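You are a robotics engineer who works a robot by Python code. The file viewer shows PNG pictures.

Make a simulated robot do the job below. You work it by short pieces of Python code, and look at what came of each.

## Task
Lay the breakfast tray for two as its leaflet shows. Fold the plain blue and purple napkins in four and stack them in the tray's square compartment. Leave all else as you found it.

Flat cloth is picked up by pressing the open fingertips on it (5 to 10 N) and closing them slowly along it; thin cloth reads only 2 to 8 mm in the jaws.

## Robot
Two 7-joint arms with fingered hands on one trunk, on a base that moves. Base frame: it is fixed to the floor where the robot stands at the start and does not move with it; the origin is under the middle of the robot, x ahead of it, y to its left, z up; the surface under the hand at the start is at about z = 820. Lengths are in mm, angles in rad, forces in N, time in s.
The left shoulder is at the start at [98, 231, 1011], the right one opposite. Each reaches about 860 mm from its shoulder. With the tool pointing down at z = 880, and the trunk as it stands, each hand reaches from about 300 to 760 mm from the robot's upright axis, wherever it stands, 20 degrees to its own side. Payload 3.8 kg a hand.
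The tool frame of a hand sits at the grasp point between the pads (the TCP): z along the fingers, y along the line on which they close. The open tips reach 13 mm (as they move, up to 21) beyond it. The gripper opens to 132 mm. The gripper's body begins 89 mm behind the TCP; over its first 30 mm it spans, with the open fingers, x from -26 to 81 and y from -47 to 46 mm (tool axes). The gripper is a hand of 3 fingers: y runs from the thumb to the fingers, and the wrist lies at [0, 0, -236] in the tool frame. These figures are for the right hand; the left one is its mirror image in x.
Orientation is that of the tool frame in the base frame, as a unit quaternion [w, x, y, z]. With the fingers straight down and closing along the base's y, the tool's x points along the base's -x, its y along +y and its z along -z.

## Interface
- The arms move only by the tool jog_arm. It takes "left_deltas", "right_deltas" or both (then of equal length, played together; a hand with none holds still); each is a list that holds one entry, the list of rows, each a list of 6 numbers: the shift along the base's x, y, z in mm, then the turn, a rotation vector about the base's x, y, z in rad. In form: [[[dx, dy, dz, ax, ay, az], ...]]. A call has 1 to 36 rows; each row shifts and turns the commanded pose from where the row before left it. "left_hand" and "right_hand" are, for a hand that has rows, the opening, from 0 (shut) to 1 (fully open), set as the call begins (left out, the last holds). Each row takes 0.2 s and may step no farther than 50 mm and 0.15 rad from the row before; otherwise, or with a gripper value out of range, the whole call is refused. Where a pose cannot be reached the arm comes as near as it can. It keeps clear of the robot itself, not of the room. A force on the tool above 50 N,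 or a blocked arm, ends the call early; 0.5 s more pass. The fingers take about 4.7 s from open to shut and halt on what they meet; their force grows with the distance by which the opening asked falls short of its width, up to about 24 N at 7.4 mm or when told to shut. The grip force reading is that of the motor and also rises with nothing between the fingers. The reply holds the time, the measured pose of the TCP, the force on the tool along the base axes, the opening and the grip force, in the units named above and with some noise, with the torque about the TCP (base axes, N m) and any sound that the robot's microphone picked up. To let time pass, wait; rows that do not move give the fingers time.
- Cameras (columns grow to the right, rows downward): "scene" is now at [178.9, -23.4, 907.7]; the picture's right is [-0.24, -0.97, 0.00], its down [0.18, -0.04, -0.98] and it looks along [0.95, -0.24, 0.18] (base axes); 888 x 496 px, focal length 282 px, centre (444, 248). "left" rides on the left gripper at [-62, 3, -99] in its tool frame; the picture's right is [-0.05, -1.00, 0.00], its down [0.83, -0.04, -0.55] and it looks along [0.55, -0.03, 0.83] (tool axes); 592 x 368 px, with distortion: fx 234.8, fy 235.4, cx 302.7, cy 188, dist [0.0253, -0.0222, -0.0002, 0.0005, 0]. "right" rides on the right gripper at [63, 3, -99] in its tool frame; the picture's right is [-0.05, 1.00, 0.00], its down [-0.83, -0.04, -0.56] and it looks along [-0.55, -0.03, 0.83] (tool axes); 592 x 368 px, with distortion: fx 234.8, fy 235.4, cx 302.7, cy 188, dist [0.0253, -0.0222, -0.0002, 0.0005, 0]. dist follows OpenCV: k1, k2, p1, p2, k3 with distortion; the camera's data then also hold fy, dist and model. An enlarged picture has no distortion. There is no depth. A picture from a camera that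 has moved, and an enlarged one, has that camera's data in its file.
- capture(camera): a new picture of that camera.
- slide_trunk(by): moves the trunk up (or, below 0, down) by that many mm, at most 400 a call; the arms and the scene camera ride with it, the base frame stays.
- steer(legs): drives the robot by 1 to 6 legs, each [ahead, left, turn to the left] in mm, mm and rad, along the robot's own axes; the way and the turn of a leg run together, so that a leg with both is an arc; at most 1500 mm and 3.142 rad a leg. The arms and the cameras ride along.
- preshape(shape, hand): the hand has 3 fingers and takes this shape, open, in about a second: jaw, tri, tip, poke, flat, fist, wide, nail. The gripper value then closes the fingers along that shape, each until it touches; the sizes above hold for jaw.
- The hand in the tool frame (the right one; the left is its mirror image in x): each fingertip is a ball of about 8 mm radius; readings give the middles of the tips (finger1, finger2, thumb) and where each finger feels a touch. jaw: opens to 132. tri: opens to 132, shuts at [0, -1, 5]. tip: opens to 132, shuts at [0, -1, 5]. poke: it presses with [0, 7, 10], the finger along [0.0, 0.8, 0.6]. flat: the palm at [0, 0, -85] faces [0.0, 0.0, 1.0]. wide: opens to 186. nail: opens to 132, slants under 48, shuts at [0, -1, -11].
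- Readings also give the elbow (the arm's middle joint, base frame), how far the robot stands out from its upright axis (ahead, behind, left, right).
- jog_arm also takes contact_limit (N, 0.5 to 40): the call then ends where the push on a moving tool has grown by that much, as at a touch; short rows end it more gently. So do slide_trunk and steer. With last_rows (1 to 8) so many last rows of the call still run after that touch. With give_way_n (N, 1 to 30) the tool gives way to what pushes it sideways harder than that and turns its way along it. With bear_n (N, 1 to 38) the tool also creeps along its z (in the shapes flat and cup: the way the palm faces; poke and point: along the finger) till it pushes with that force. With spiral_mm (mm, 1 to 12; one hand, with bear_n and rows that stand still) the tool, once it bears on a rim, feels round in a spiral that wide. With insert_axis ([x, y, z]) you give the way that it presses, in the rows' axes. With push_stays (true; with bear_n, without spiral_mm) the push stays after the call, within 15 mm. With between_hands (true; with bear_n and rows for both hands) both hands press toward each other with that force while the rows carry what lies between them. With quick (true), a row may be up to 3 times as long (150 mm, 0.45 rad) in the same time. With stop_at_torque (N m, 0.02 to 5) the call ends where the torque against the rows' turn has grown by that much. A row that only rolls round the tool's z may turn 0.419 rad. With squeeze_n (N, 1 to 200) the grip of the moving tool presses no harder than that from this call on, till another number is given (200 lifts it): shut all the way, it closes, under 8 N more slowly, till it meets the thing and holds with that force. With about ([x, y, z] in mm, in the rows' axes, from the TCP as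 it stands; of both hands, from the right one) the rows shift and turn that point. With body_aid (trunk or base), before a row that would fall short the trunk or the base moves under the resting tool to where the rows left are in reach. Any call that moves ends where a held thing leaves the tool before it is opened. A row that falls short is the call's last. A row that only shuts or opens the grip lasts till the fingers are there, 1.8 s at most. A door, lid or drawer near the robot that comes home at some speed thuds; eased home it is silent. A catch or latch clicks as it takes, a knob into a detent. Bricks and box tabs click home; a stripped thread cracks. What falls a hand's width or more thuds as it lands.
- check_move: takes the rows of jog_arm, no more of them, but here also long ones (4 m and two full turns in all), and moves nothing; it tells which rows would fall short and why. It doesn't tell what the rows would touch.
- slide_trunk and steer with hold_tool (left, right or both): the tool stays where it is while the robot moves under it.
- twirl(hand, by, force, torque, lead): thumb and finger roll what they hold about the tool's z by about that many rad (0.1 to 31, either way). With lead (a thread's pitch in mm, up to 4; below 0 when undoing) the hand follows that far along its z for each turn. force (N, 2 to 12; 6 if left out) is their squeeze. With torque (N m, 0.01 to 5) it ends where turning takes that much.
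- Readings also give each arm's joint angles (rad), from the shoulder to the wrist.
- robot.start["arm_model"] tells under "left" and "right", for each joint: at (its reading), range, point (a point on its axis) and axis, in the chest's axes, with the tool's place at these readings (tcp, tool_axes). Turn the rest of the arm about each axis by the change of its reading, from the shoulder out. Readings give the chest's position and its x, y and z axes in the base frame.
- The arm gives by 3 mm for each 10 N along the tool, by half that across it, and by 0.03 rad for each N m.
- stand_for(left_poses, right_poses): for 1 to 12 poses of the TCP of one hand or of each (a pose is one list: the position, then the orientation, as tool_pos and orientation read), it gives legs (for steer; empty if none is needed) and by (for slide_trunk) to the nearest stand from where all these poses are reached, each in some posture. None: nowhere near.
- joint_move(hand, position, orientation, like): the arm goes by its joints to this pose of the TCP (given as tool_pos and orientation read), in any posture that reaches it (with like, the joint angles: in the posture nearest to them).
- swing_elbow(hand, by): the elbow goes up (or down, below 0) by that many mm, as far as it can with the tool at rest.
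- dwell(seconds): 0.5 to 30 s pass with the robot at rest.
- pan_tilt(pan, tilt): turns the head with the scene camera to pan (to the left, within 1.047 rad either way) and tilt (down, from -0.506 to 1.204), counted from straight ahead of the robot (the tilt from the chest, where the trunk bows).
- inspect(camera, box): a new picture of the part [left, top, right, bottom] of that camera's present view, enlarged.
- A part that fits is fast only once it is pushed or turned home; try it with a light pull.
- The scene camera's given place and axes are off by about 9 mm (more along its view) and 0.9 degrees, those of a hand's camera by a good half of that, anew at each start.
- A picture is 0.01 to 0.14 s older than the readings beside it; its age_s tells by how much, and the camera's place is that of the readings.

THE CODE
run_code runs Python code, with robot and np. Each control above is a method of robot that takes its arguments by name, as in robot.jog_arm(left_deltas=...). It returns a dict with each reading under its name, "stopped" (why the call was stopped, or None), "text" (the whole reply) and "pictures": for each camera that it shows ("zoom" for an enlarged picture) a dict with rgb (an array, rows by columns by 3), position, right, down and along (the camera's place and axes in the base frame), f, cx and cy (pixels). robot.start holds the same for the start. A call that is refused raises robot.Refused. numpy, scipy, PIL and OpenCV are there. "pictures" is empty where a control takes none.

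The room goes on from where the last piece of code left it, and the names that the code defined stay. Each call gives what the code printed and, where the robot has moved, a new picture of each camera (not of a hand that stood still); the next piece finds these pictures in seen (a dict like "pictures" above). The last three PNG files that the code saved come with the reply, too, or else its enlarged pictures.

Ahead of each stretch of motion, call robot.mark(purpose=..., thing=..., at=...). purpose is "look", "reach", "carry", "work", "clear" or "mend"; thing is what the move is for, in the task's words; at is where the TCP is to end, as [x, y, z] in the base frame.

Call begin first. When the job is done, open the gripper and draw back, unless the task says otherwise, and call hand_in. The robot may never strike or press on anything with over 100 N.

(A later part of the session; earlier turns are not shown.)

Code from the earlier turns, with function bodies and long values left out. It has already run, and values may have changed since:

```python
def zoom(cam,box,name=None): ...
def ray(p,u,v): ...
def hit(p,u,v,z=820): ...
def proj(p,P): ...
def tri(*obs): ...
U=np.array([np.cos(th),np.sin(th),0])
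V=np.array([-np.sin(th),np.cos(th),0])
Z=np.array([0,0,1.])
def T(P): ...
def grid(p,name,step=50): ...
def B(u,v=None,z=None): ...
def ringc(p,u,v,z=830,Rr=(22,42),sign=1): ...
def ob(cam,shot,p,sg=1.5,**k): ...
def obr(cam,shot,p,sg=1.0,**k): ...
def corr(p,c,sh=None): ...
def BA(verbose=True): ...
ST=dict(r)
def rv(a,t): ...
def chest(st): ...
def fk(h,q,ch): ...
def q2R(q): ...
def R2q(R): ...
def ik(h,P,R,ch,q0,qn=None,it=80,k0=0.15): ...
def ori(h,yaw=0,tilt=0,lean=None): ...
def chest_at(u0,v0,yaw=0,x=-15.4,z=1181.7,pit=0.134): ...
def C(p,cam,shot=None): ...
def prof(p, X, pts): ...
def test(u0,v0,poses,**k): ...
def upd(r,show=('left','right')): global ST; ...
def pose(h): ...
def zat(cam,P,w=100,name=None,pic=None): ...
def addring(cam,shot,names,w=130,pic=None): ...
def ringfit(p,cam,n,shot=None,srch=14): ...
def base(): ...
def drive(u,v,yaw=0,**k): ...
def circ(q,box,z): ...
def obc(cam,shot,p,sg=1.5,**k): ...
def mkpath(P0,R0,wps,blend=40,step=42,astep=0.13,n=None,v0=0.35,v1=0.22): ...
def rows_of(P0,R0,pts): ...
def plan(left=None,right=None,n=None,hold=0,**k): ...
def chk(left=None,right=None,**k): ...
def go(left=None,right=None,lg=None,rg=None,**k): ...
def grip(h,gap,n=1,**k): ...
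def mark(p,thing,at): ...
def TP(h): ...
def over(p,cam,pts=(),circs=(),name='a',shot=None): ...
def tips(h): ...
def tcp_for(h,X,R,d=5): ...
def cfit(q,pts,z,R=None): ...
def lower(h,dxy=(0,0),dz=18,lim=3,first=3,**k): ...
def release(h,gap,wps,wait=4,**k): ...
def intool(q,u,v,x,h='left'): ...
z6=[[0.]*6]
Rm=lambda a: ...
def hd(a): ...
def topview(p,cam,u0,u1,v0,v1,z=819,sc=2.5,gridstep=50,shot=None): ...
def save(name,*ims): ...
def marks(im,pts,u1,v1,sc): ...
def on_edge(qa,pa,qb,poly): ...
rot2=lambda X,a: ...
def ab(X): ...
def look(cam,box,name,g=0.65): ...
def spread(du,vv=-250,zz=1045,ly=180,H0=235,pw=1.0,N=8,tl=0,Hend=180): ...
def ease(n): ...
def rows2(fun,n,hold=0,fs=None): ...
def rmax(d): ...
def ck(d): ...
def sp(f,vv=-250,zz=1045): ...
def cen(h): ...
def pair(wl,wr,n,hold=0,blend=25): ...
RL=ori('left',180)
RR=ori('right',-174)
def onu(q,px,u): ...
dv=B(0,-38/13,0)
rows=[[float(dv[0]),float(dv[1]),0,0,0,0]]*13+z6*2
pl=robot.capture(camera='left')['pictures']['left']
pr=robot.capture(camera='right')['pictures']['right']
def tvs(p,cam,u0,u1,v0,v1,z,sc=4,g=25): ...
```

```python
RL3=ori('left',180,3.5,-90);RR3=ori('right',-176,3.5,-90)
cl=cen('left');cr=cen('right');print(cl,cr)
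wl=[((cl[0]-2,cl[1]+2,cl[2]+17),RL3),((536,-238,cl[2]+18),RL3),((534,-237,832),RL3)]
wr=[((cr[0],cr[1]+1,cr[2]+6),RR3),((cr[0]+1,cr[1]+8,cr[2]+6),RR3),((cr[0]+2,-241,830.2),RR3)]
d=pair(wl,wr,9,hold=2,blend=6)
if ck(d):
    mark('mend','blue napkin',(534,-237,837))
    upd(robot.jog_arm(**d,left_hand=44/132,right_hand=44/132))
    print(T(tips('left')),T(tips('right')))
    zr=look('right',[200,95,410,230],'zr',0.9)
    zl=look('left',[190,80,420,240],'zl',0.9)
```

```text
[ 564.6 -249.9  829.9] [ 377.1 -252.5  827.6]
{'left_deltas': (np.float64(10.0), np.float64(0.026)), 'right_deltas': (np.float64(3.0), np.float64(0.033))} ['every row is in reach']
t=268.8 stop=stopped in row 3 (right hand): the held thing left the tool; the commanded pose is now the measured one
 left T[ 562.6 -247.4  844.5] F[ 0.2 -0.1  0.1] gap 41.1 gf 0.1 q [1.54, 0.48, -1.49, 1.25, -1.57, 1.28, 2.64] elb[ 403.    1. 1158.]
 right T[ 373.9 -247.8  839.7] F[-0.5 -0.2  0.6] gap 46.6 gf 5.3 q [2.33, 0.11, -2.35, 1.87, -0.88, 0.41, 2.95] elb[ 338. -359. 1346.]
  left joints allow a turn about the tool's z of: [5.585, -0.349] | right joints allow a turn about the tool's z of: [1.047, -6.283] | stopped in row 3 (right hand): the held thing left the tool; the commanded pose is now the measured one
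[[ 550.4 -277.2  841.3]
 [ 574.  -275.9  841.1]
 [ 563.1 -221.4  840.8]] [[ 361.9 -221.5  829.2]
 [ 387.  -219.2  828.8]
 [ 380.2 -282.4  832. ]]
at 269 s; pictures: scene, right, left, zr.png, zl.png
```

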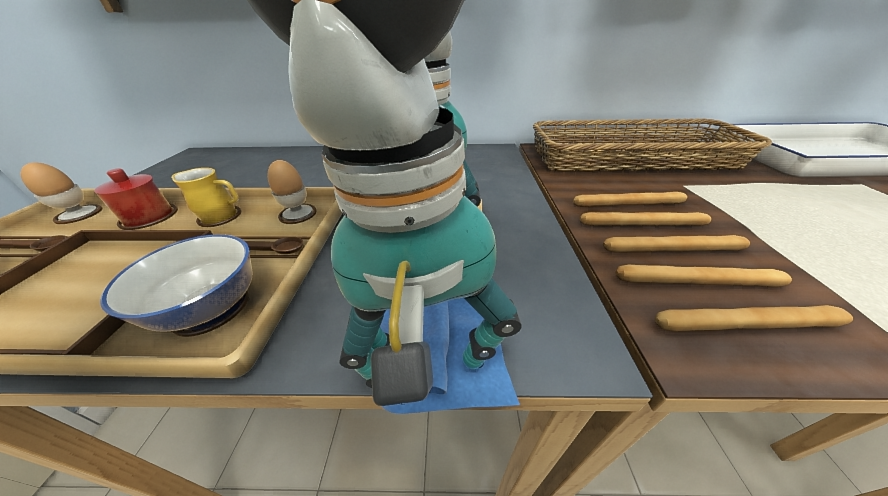

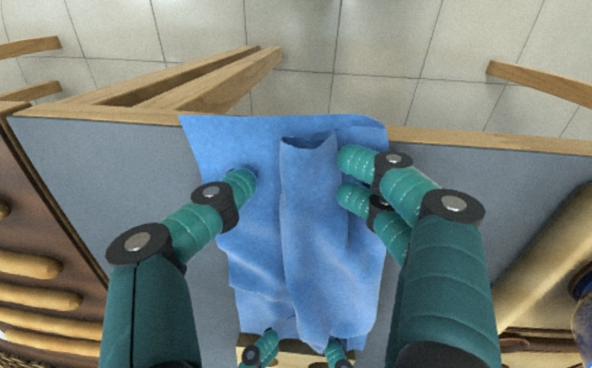

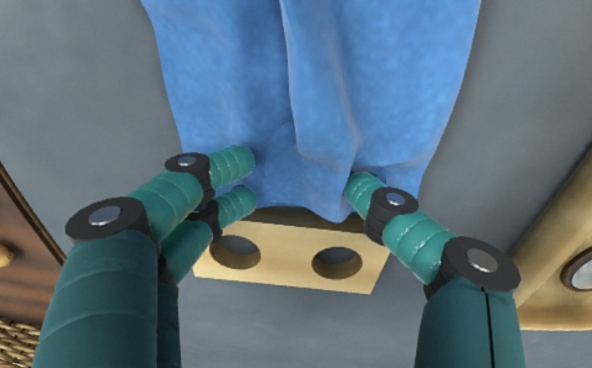

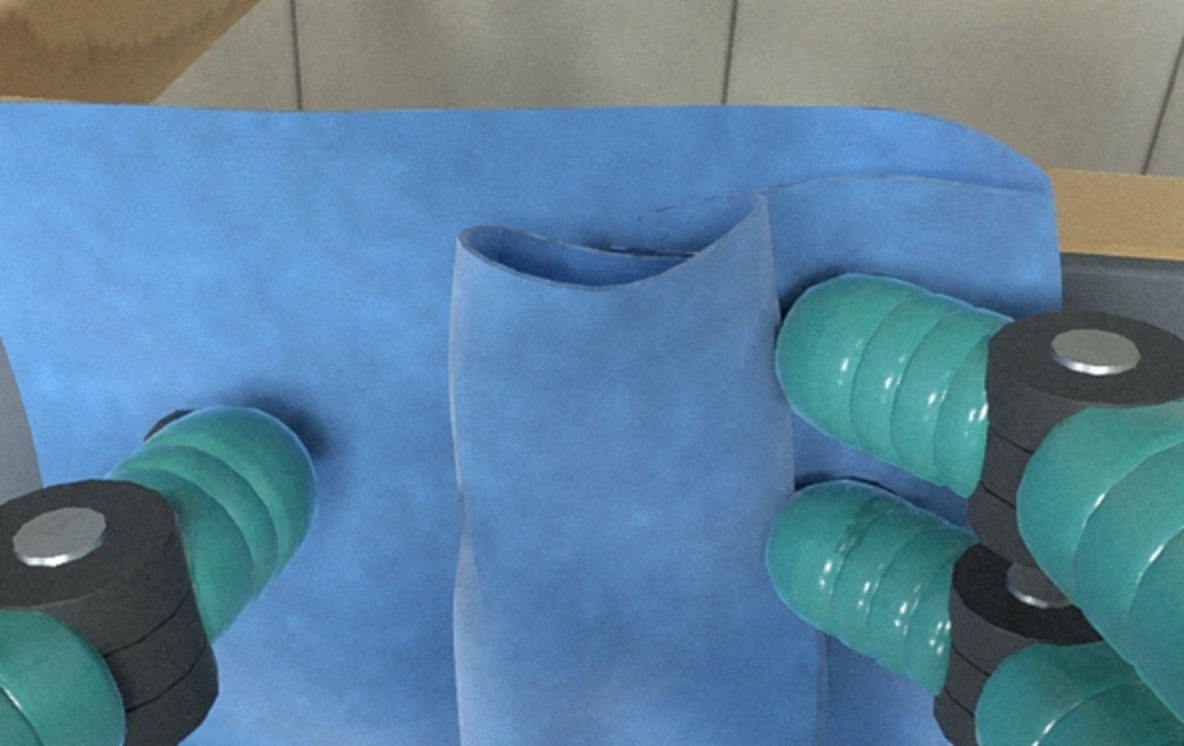

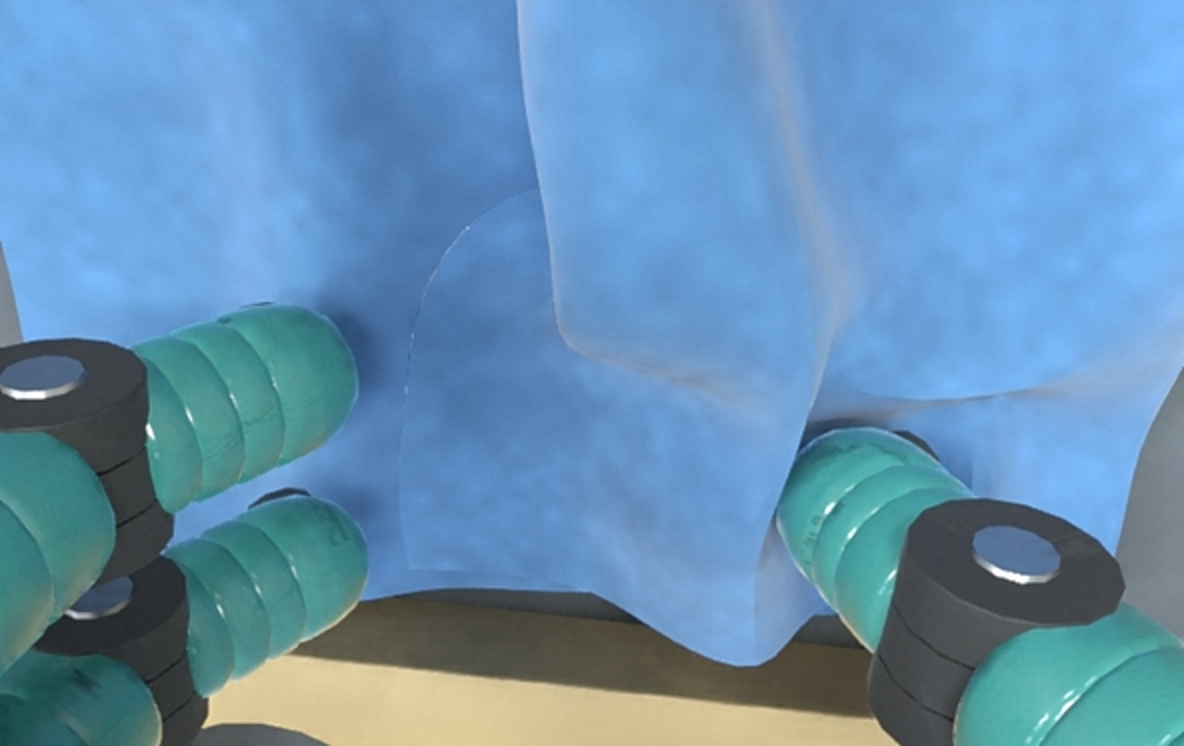

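```python
cl=cen('left');cr=cen('right');print(cl,cr)
wl=[((cl[0]-4,cl[1]+8,849),RL3),((536,-236,849),RL3),((534,-237,832),RL3)]
wr=[((cr[0],cr[1]+1,831),RR3),((cr[0]+1,cr[1]+3,831),RR3),((cr[0]+2,-247,830.3),RR3)]
d=pair(wl,wr,7,hold=2,blend=6)
if ck(d):
    upd(robot.jog_arm(**d))
    print(T(tips('left')),T(tips('right')))
    zr=look('right',[200,95,410,230],'zr',0.9)
    zl=look('left',[190,80,420,240],'zl',0.9)
```

```text
[ 562.6 -249.   841. ] [ 377.3 -251.4  830.5]
{'left_deltas': (np.float64(11.0), np.float64(0.016)), 'right_deltas': (np.float64(1.0), np.float64(0.013))} ['every row is in reach']
t=271.3 stop=None
 left T[ 534.8 -235.8  836.1] F[ 0.2 -0.4  0.8] gap 44.0 gf 0.0 q [1.51, 0.56, -1.5, 1.43, -1.61, 1.24, 2.74] elb[ 399.   31. 1156.]
 right T[ 375.8 -243.9  839.8] F[-0.1 -0.1  0.3] gap 43.3 gf 0.0 q [2.36, 0.06, -2.37, 1.84, -0.74, 0.41, 2.87] elb[ 329. -345. 1348.]
  left_mean force: [0.08, -0.61, 0.63] | left_touch: [-, -, [-1.5, -33.8, 14.2]] | right_mean force: [-0.08, -0.24, 0.27] | left joints allow a turn about the tool's z of: [5.76, -0.175] | right joints allow a turn about the tool's z of: [1.047, -6.283]
[[ 522.  -269.3  832.5]
 [ 546.5 -269.8  833.2]
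 [ 534.2 -208.2  830.7]] [[ 364.2 -217.6  829. ]
 [ 389.2 -216.1  826.6]
 [ 381.6 -277.7  832.6]]
at 271 s; pictures: scene, right, left, zr.png, zl.png
```

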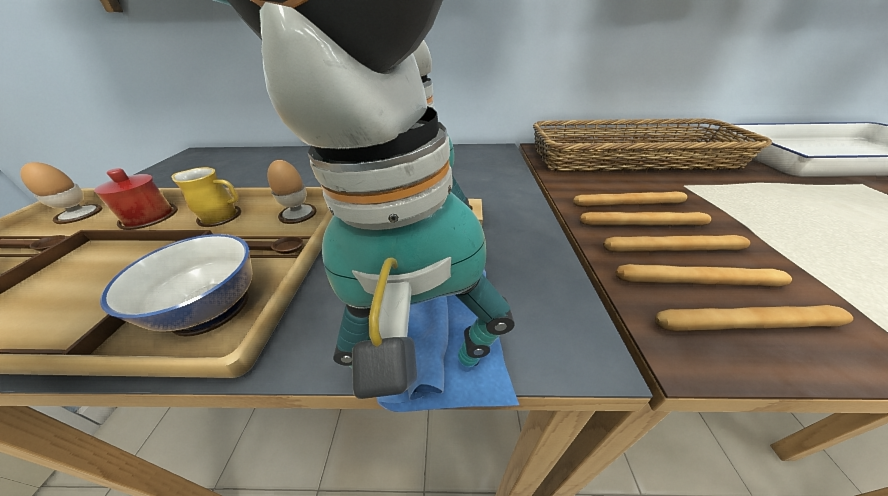

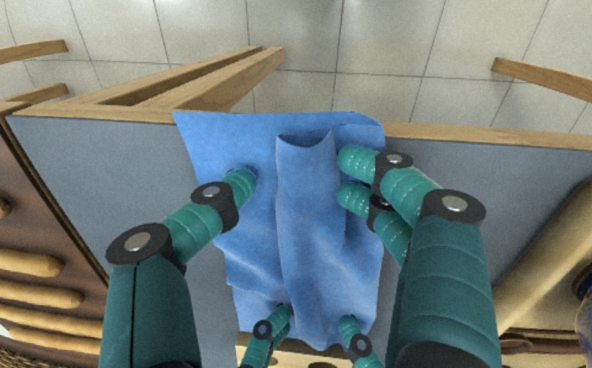

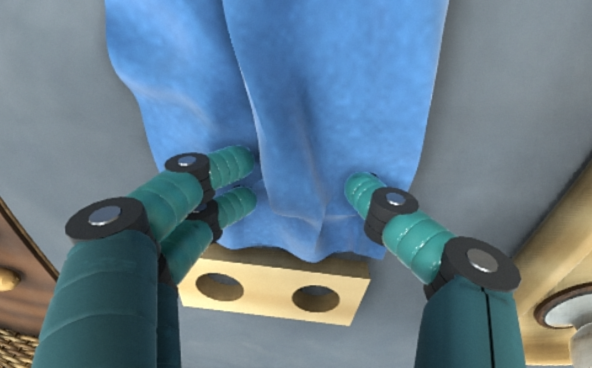

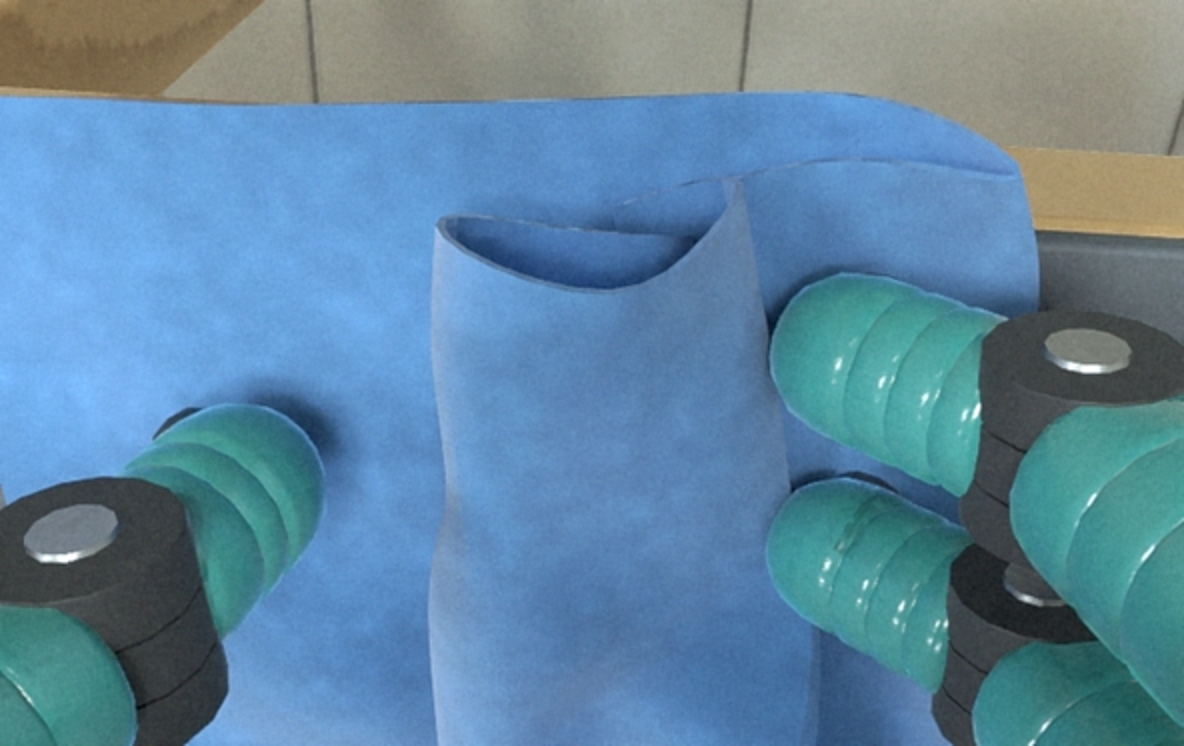

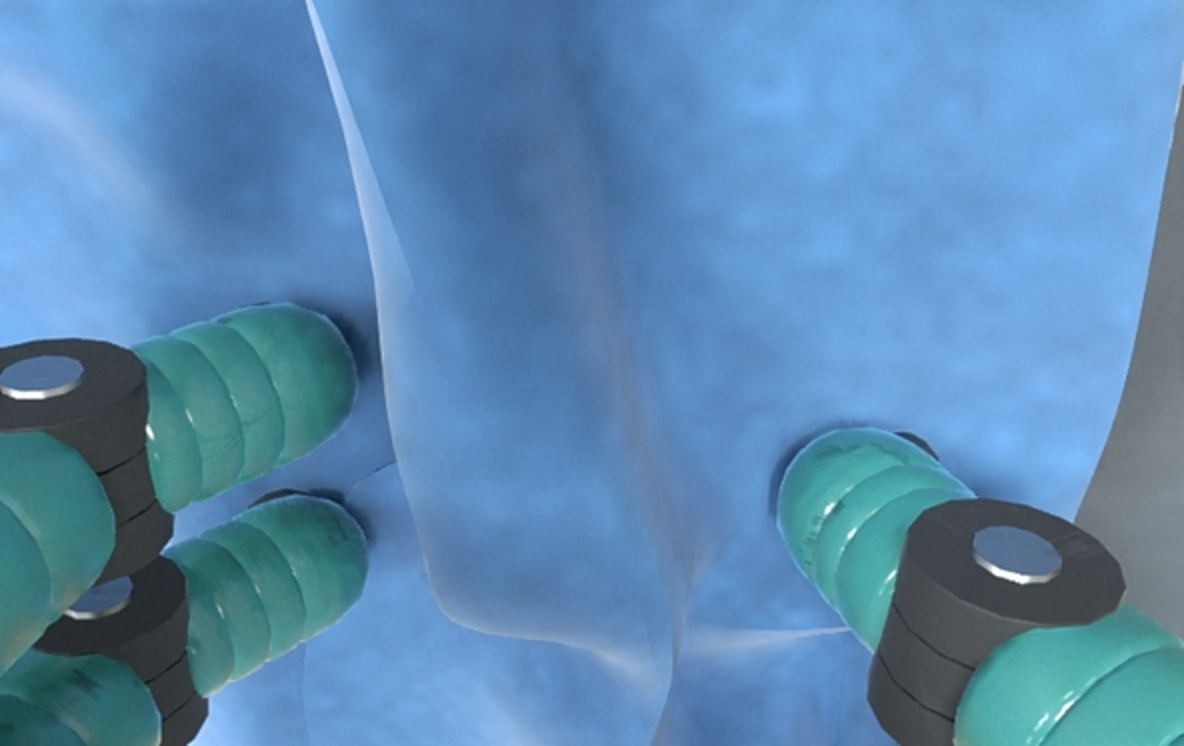

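```python
upd(robot.jog_arm(left_deltas=[[[0,0,-0.3,0,0,0]]*3+z6*8],right_deltas=[[[0,0,-0.3,0,0,0]]*3+z6*8],left_hand=0,right_hand=0,squeeze_n=7))
print(ST['left_fingertips'],ST['right_fingertips'])
zr=look('right',[200,95,410,230],'zr',0.9)
zl=look('left',[190,80,420,240],'zl',0.9)
```

```text
t=276.1 stop=None
 left T[ 534.7 -235.7  836.2] F[0.1 0.  3.1] gap 0.0 gf 6.9 q [1.51, 0.56, -1.5, 1.43, -1.61, 1.24, 2.74] elb[ 399.   31. 1156.]
 right T[ 376.5 -242.9  838.9] F[ 0.3 -0.2  0.7] gap 0.0 gf 6.8 q [2.36, 0.06, -2.37, 1.83, -0.74, 0.41, 2.86] elb[ 329. -345. 1346.]
  left_mean force: [-0.11, 0.08, 2.98] | left_touch: [-, -, [-2.2, -11.8, 14.6]] | right_mean force: [-0.04, -0.21, 0.74] | left joints allow a turn about the tool's z of: [5.76, -0.175] | right joints allow a turn about the tool's z of: [1.047, -6.283]
[[-11.9, 5.4, 6.3], [12.3, 3.9, 5.5], [-0.1, -10.1, 4.9]] [[11.6, 6.4, 6.2], [-12.6, 5.1, 6.0], [0.2, -8.0, 4.9]]
at 276 s; pictures: scene, right, left, zr.png, zl.png
```

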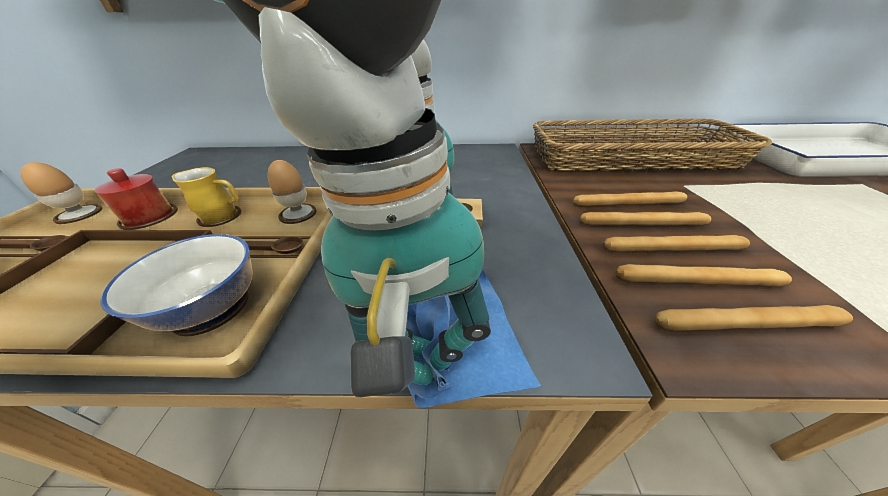

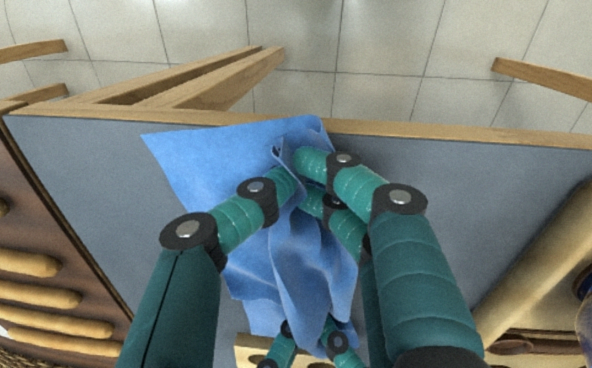

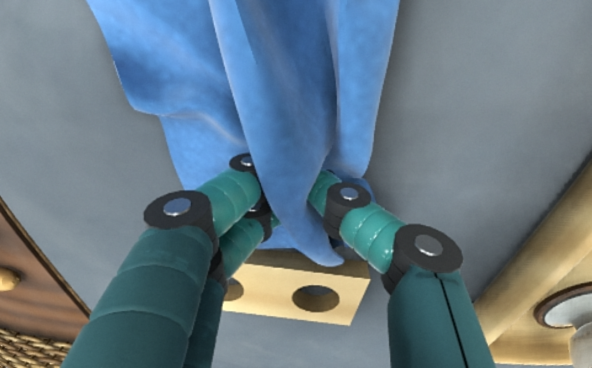

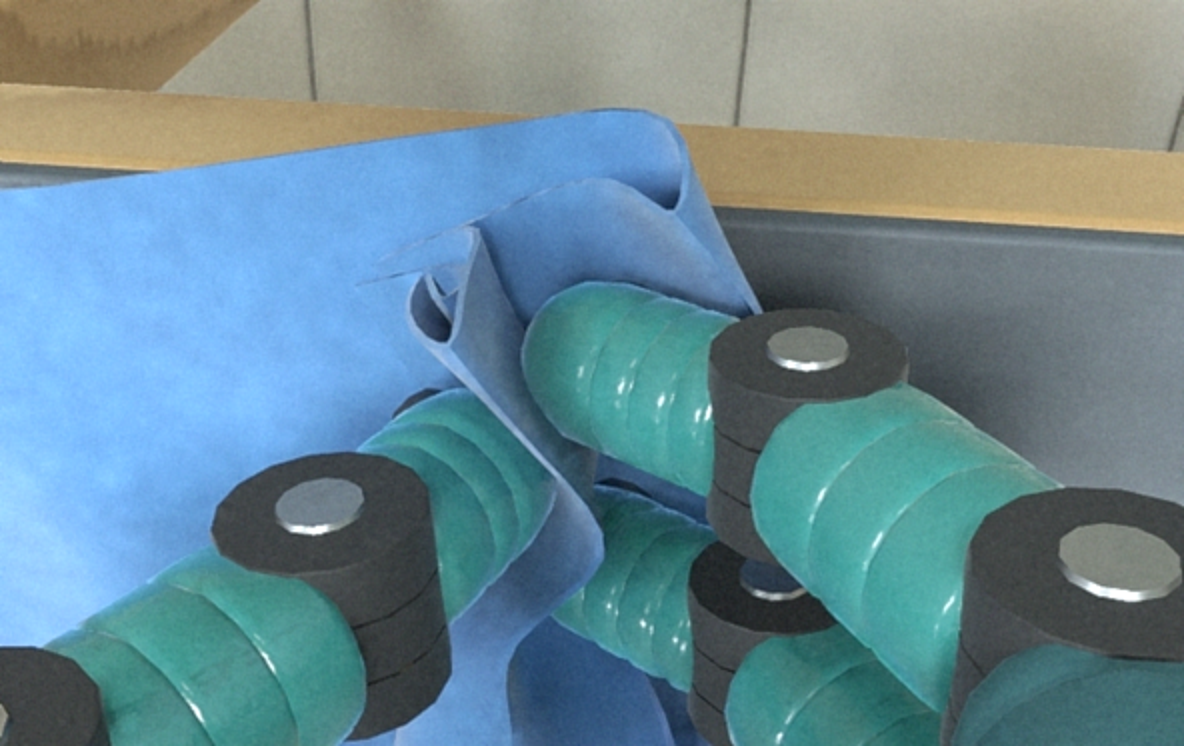

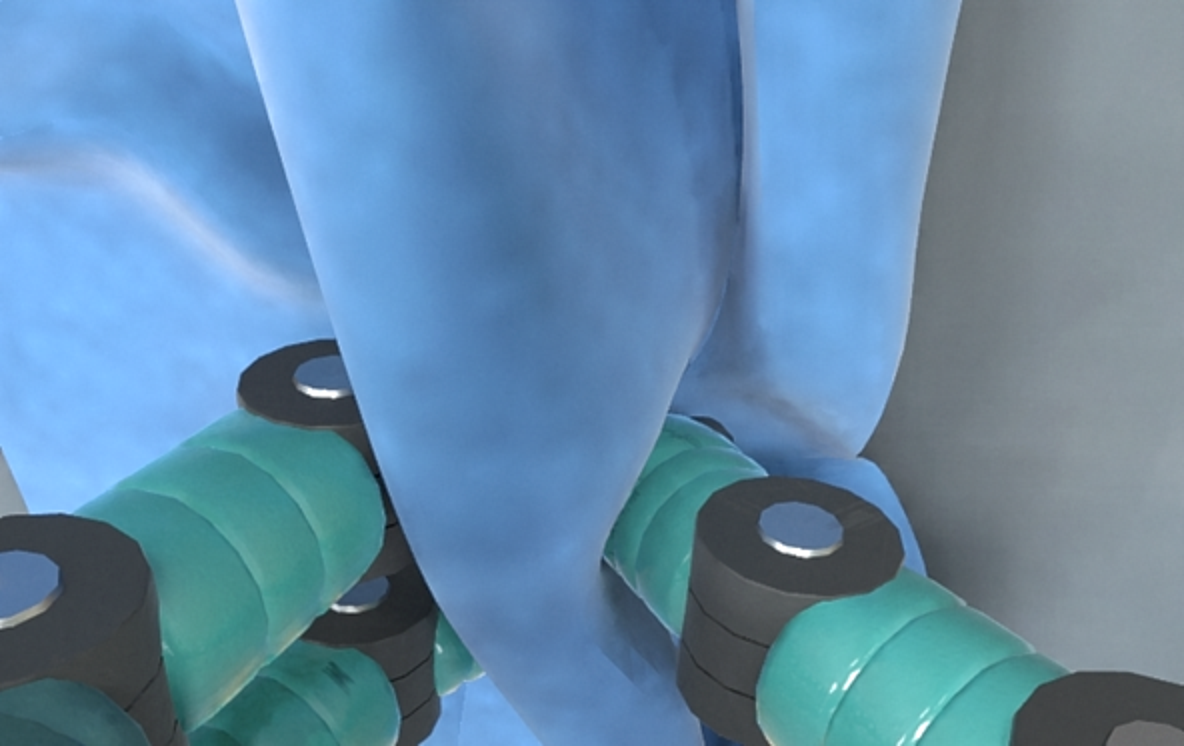

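```python
cl=cen('left');cr=cen('right');print(cl,cr)
pts=[(-236,880),(-232,935),(-228,990)]
wl=[((540,v,z),RL) for v,z in pts];wr=[((381,v,z),RR) for v,z in pts]
d=pair(wl,wr,12,hold=3)
if ck(d):
    mark('mend','blue napkin',wr[-1][0])
    upd(robot.jog_arm(**d))
    zs=look('scene',[280,40,560,420],'zs',0.9)
    zr=look('right',[190,40,410,368],'zr',0.9)
```

```text
[ 534.8 -236.8  830.9] [ 380.1 -247.2  828.6]
{'left_deltas': (np.float64(17.0), np.float64(0.019)), 'right_deltas': (np.float64(17.0), np.float64(0.023))} ['every row is in reach']
t=279.2 stop=None
 left T[ 539.8 -227.4  993.7] F[-0.2 -0.4 -0.1] gap 0.0 gf 6.8 q [1.75, 0.66, -1.38, 1.48, -1.42, 1.5, 2.74] elb[ 397.   36. 1244.]
 right T[ 376.8 -224.6 1000.1] F[ 0.  -0.1 -0.2] gap 0.0 gf 6.8 q [2.59, 0.38, -2.17, 1.91, -0.61, 0.71, 2.7] elb[ 289. -419. 1445.]
  left_mean force: [-0.5, -0.16, -0.04] | right_mean force: [0.01, -0.25, -0.25] | left joints allow a turn about the tool's z of: [5.76, -0.175] | right joints allow a turn about the tool's z of: [1.047, -6.109]
at 280 s; pictures: scene, right, left, zs.png, zr.png
```

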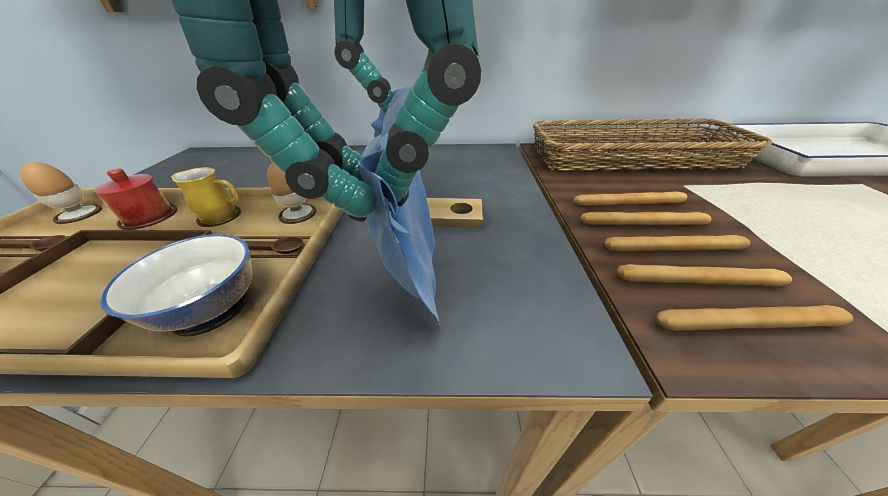

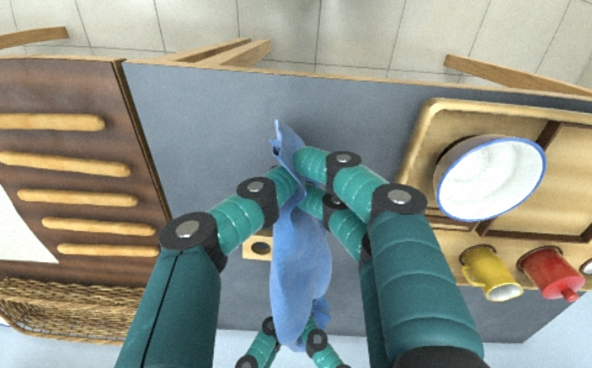

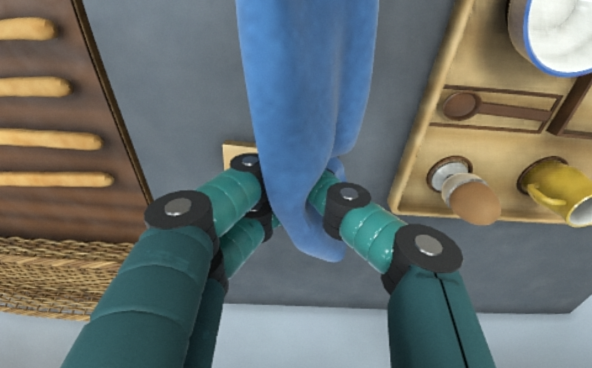

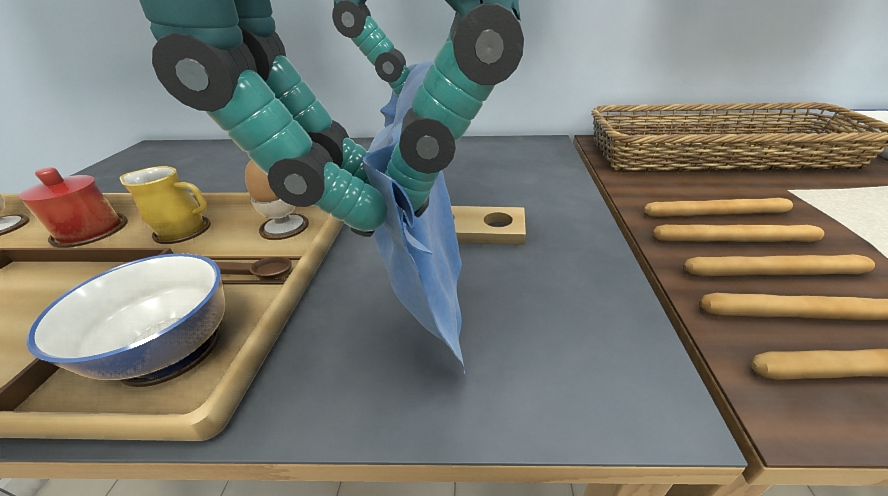

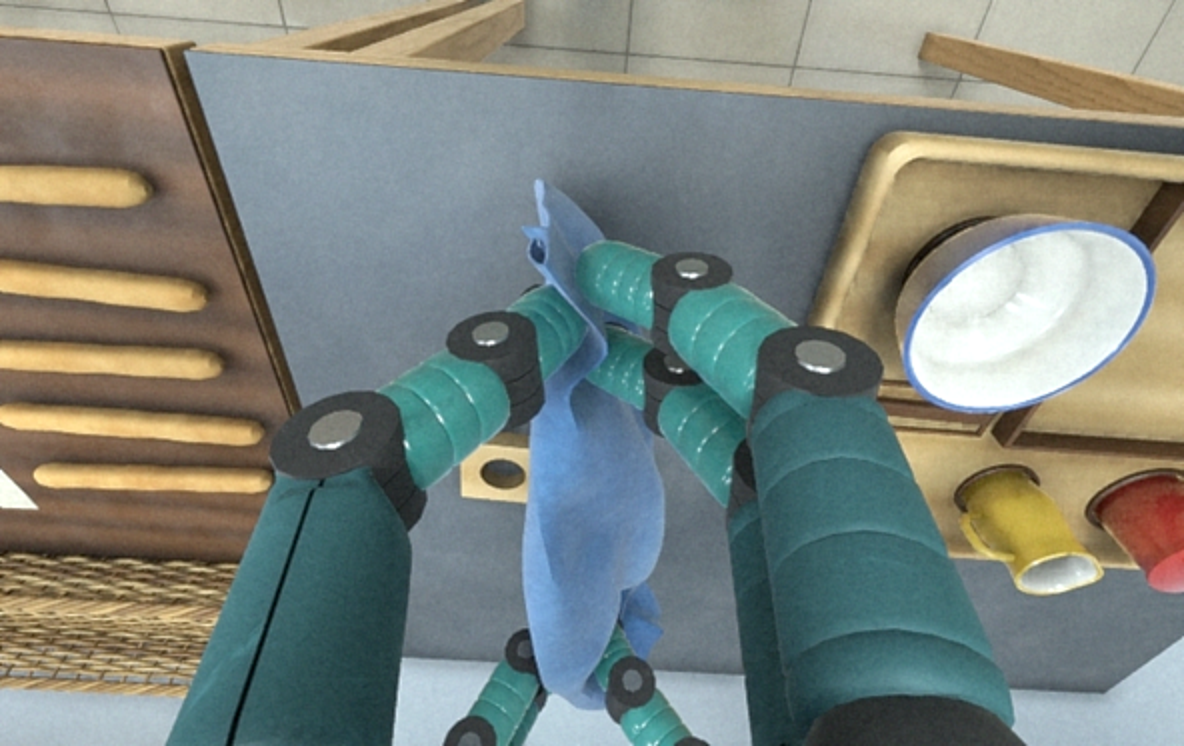

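```python
wr=[((380,-345,1006),RR),((380,-340,975),RR),((380,-235,875),RR),((380,-165,836),RR)]
wl=[((541,-345,979),RL),((541,-340,948),RL),((541,-250,865),RL),((541,-192,836),RL)]
d=pair(wl,wr,20,hold=2)
if ck(d):
    mark('mend','blue napkin',wr[-1][0])
    upd(robot.jog_arm(**d))
    zs=look('scene',[280,160,600,420],'zs',0.9)
    save('tv',topview(zs,'scene',331,631,-380,-120,z=818,sc=2.8))
```

```text
{'left_deltas': (np.float64(21.0), np.float64(0.001)), 'right_deltas': (np.float64(21.0), np.float64(0.001))} ['every row is in reach']
t=284.1 stop=None
 left T[ 540.2 -191.6  841.1] F[-0.1 -0.6  1.8] gap 0.0 gf 6.9 q [1.52, 0.64, -1.53, 1.47, -1.61, 1.26, 2.71] elb[ 394.   54. 1168.]
 right T[ 376.7 -161.6  846.7] F[-0.2 -0.4  0.5] gap 0.0 gf 7.3 q [2.32, -0.01, -2.24, 1.64, -0.7, 0.52, 2.85] elb[ 325. -325. 1329.]
  left_mean force: [-0.34, -0.64, 1.39] | right_mean force: [0.07, -0.3, 0.48] | left joints allow a turn about the tool's z of: [5.585, -0.175] | right joints allow a turn about the tool's z of: [1.047, -6.109]
at 284 s; pictures: scene, right, left, zs.png, tv.png
```

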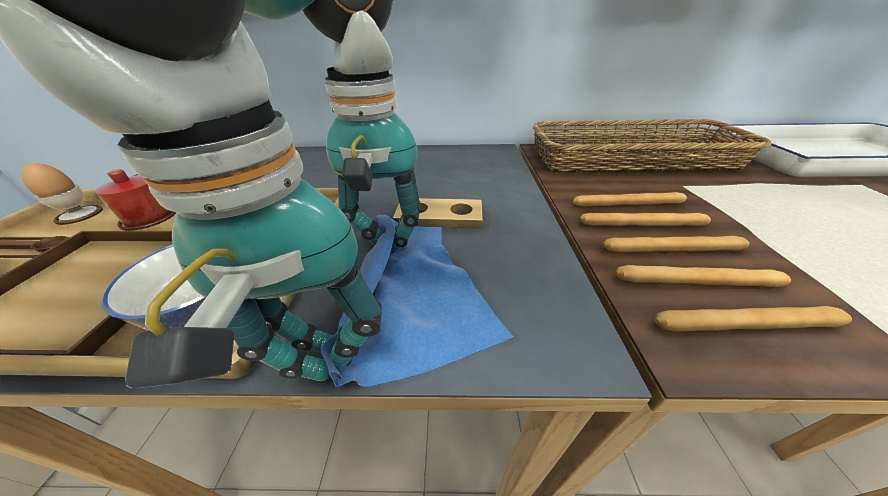

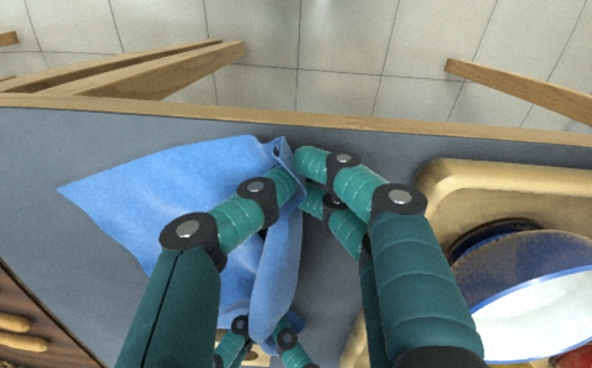

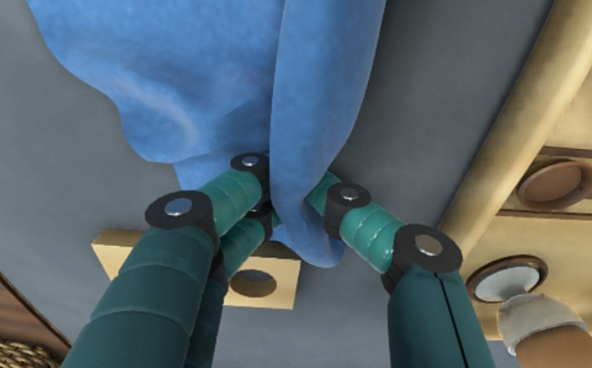

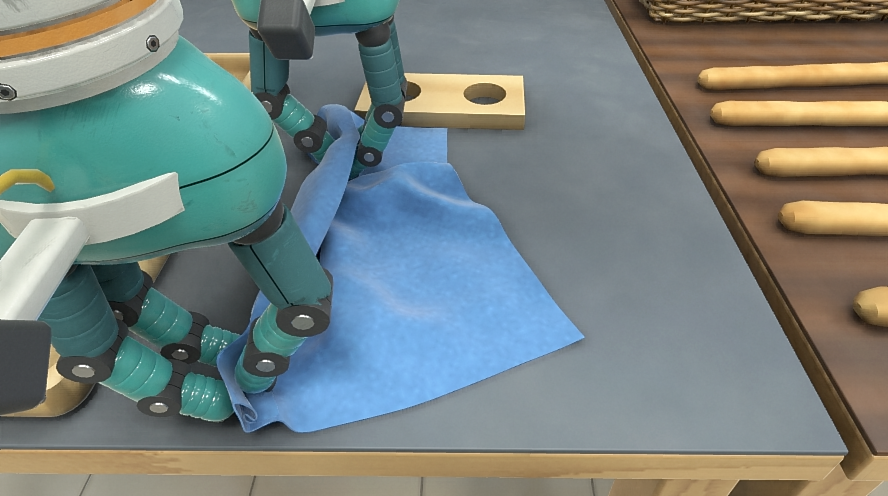

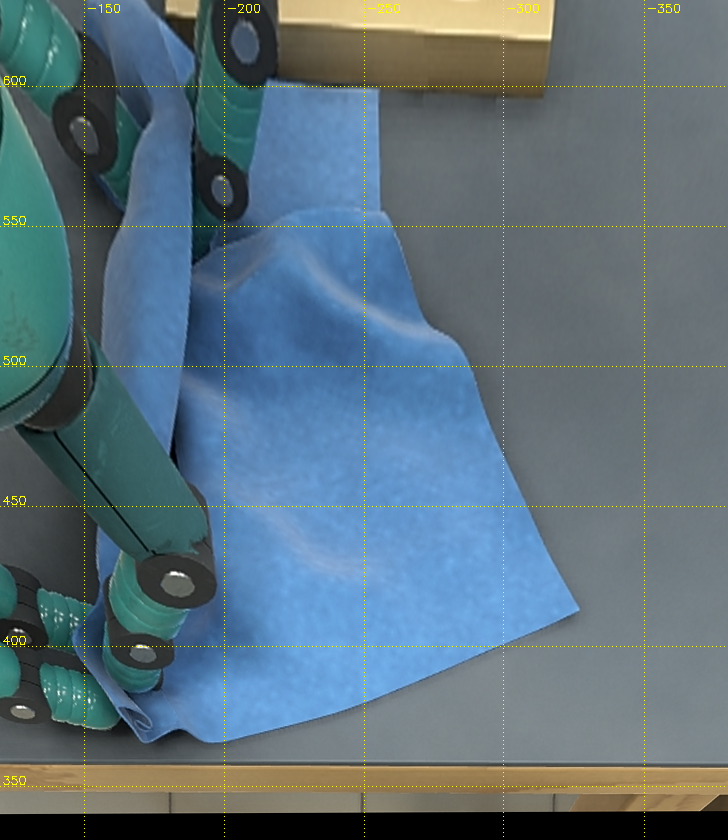

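```python
cl=cen('left');cr=cen('right')
mark('clear','blue napkin',(410,-280,915))
wl=[(cl+[0,20,3],RL)];wr=[(cr+[0,18,0],RR)]
d=pair(wl,wr,7,hold=1)
upd(robot.jog_arm(**d,left_hand=52/132,right_hand=52/132))
cl=cen('left');cr=cen('right')
wl=[(cl+[0,12,45],RL),((572,-235,915),RL)];wr=[(cr+[0,6,45],RR),((405,-290,915),ori('right',-160))]
d=pair(wl,wr,10,hold=1)
if ck(d):
    upd(robot.jog_arm(**d))
    zs=look('scene',[280,160,600,420],'zs',0.9)
    pl=robot.capture(camera='left')['pictures']['left'];pr=robot.capture(camera='right')['pictures']['right']
    save('tv',tvs(pl,'left',341,631,-360,-110,819,3,50),tvs(pr,'right',341,631,-360,-110,819,3,50))
```

```text
t=285.9 stop=None
 left T[ 541.4 -170.9  843.6] F[-0.1 -0.6  0. ] gap 52.1 gf 0.0 q [1.51, 0.7, -1.53, 1.49, -1.6, 1.27, 2.68] elb[ 390.   70. 1170.]
 right T[ 376.1 -143.2  846.8] F[-0.5 -0.6  0.4] gap 51.7 gf 0.2 q [2.31, -0.04, -2.22, 1.57, -0.69, 0.57, 2.84] elb[ 323. -317. 1321.]
  left joints allow a turn about the tool's z of: [5.585, -0.175] | right joints allow a turn about the tool's z of: [1.047, -6.109]
{'left_deltas': (np.float64(18.0), np.float64(0.002)), 'right_deltas': (np.float64(27.0), np.float64(0.043))} ['every row is in reach']
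t=288.2 stop=None
 left T[ 571.8 -233.2  919.4] F[-0.2 -0.1  0.1] gap 52.1 gf 0.0 q [1.66, 0.55, -1.45, 1.29, -1.49, 1.4, 2.64] elb[ 405.   11. 1203.]
 right T[ 401.4 -287.7  924.8] F[ 0.  -0.2  0.5] gap 51.7 gf 0.0 q [2.41, 0.43, -2.3, 1.98, -0.86, 0.56, 2.52] elb[ 333. -448. 1404.]
  left joints allow a turn about the tool's z of: [5.585, -0.349] | right joints allow a turn about the tool's z of: [1.222, -5.76]
at 288 s; pictures: scene, right, left, zs.png, tv.png
```

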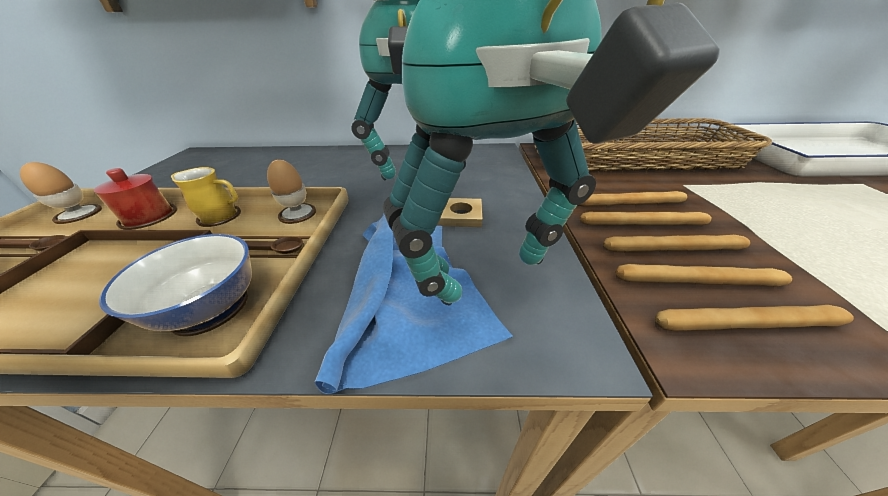

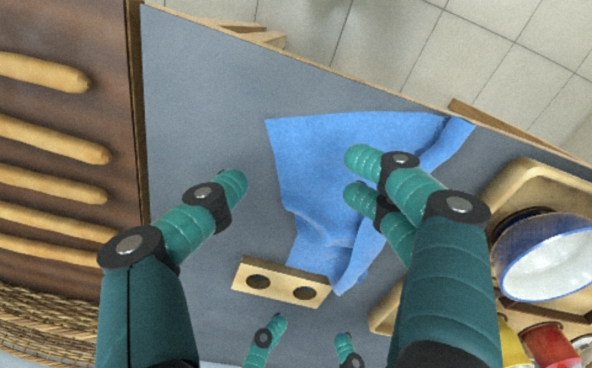

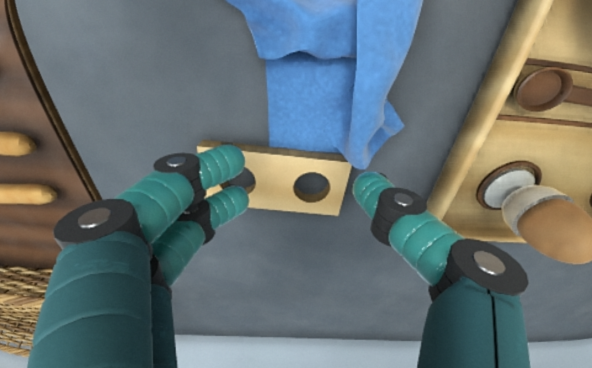

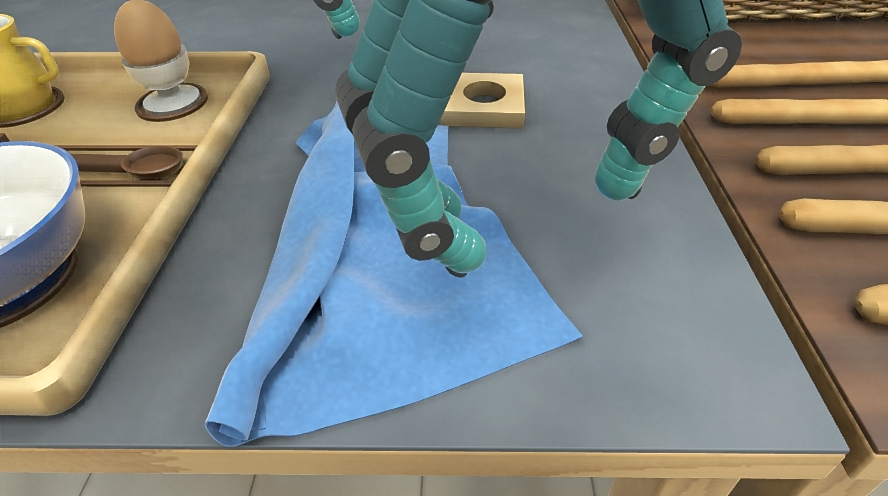

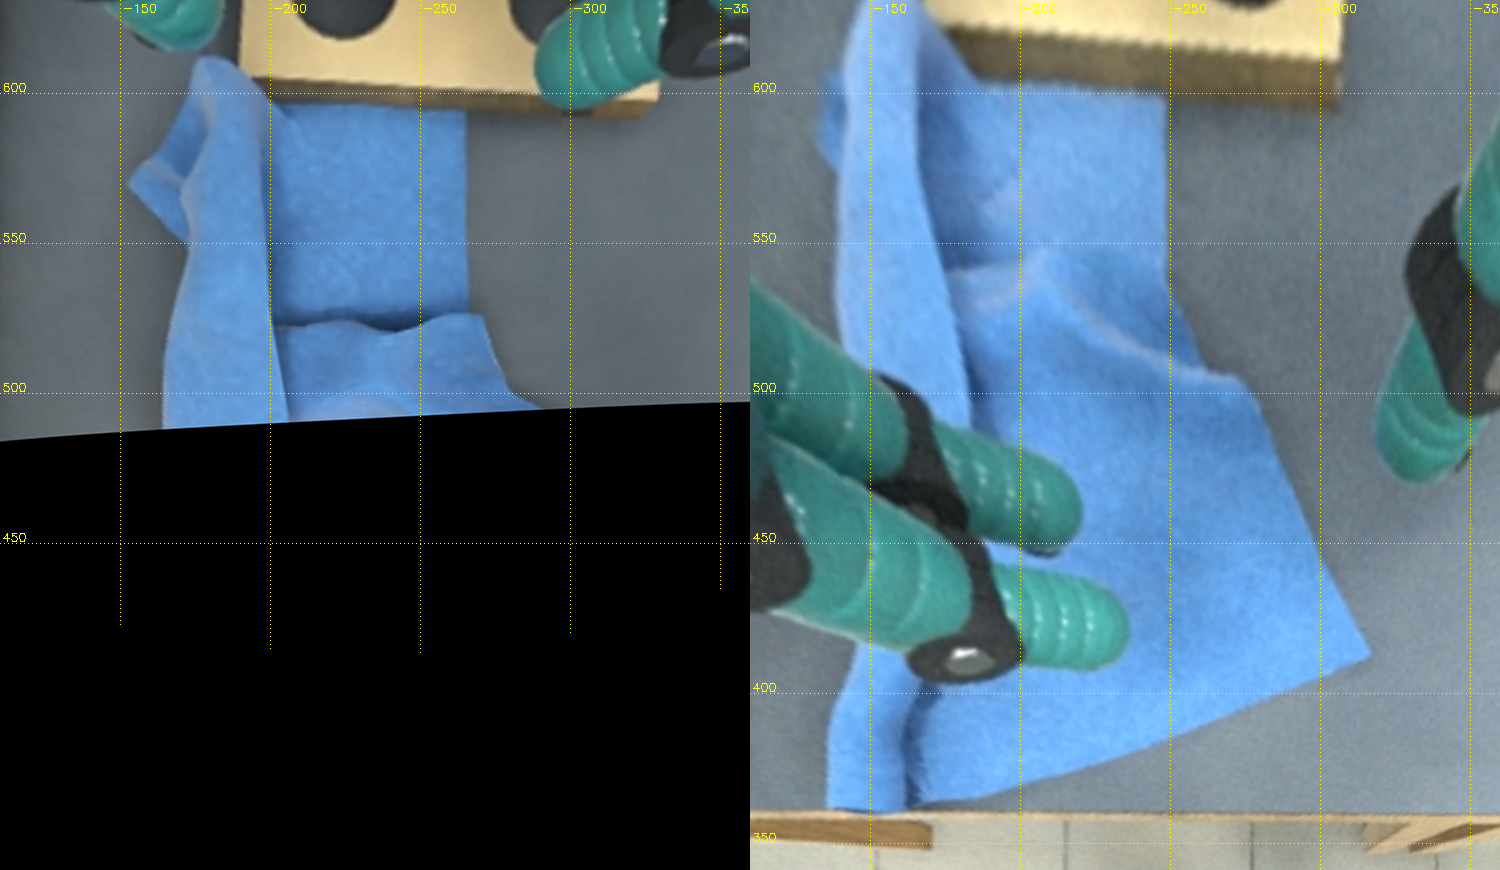

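```python
RRa=ori('right',-157)
wl=[((570,-233,862),RL),((570,-233,831.5),RL)];wr=[((422.5,-275.5,860),RRa),((422.5,-275.5,829),RRa)]
d=pair(wl,wr,8)
if ck(d):
    mark('reach','blue napkin',(420,-275,836))
    upd(robot.jog_arm(**d,left_hand=41/132,right_hand=41/132))
    print(T(tips('left')),T(tips('right')))
    zr=look('right',[190,95,410,240],'zr',0.9)
    zl=look('left',[190,95,410,240],'zl',0.9)
```

```text
{'left_deltas': (np.float64(15.0), np.float64(0.001)), 'right_deltas': (np.float64(17.0), np.float64(0.016))} ['every row is in reach']
t=290.2 stop=None
 left T[ 569.7 -229.6  836.2] F[-0.3 -0.3  0.8] gap 40.9 gf 0.0 q [1.54, 0.49, -1.51, 1.23, -1.58, 1.29, 2.63] elb[ 402.    4. 1156.]
 right T[ 418.1 -272.3  838.8] F[-0.2 -0.1  0.2] gap 41.1 gf 0.1 q [2.24, 0.24, -2.37, 1.82, -0.93, 0.45, 2.51] elb[ 362. -406. 1336.]
  left joints allow a turn about the tool's z of: [5.585, -0.349] | right joints allow a turn about the tool's z of: [1.047, -5.76]
[[ 558.1 -261.6  831.4]
 [ 581.3 -261.2  830.7]
 [ 569.7 -202.8  832.8]] [[ 399.1 -251.7  828.7]
 [ 422.2 -243.   828.4]
 [ 434.2 -301.3  830. ]]
at 290 s; pictures: scene, right, left, zr.png, zl.png
```

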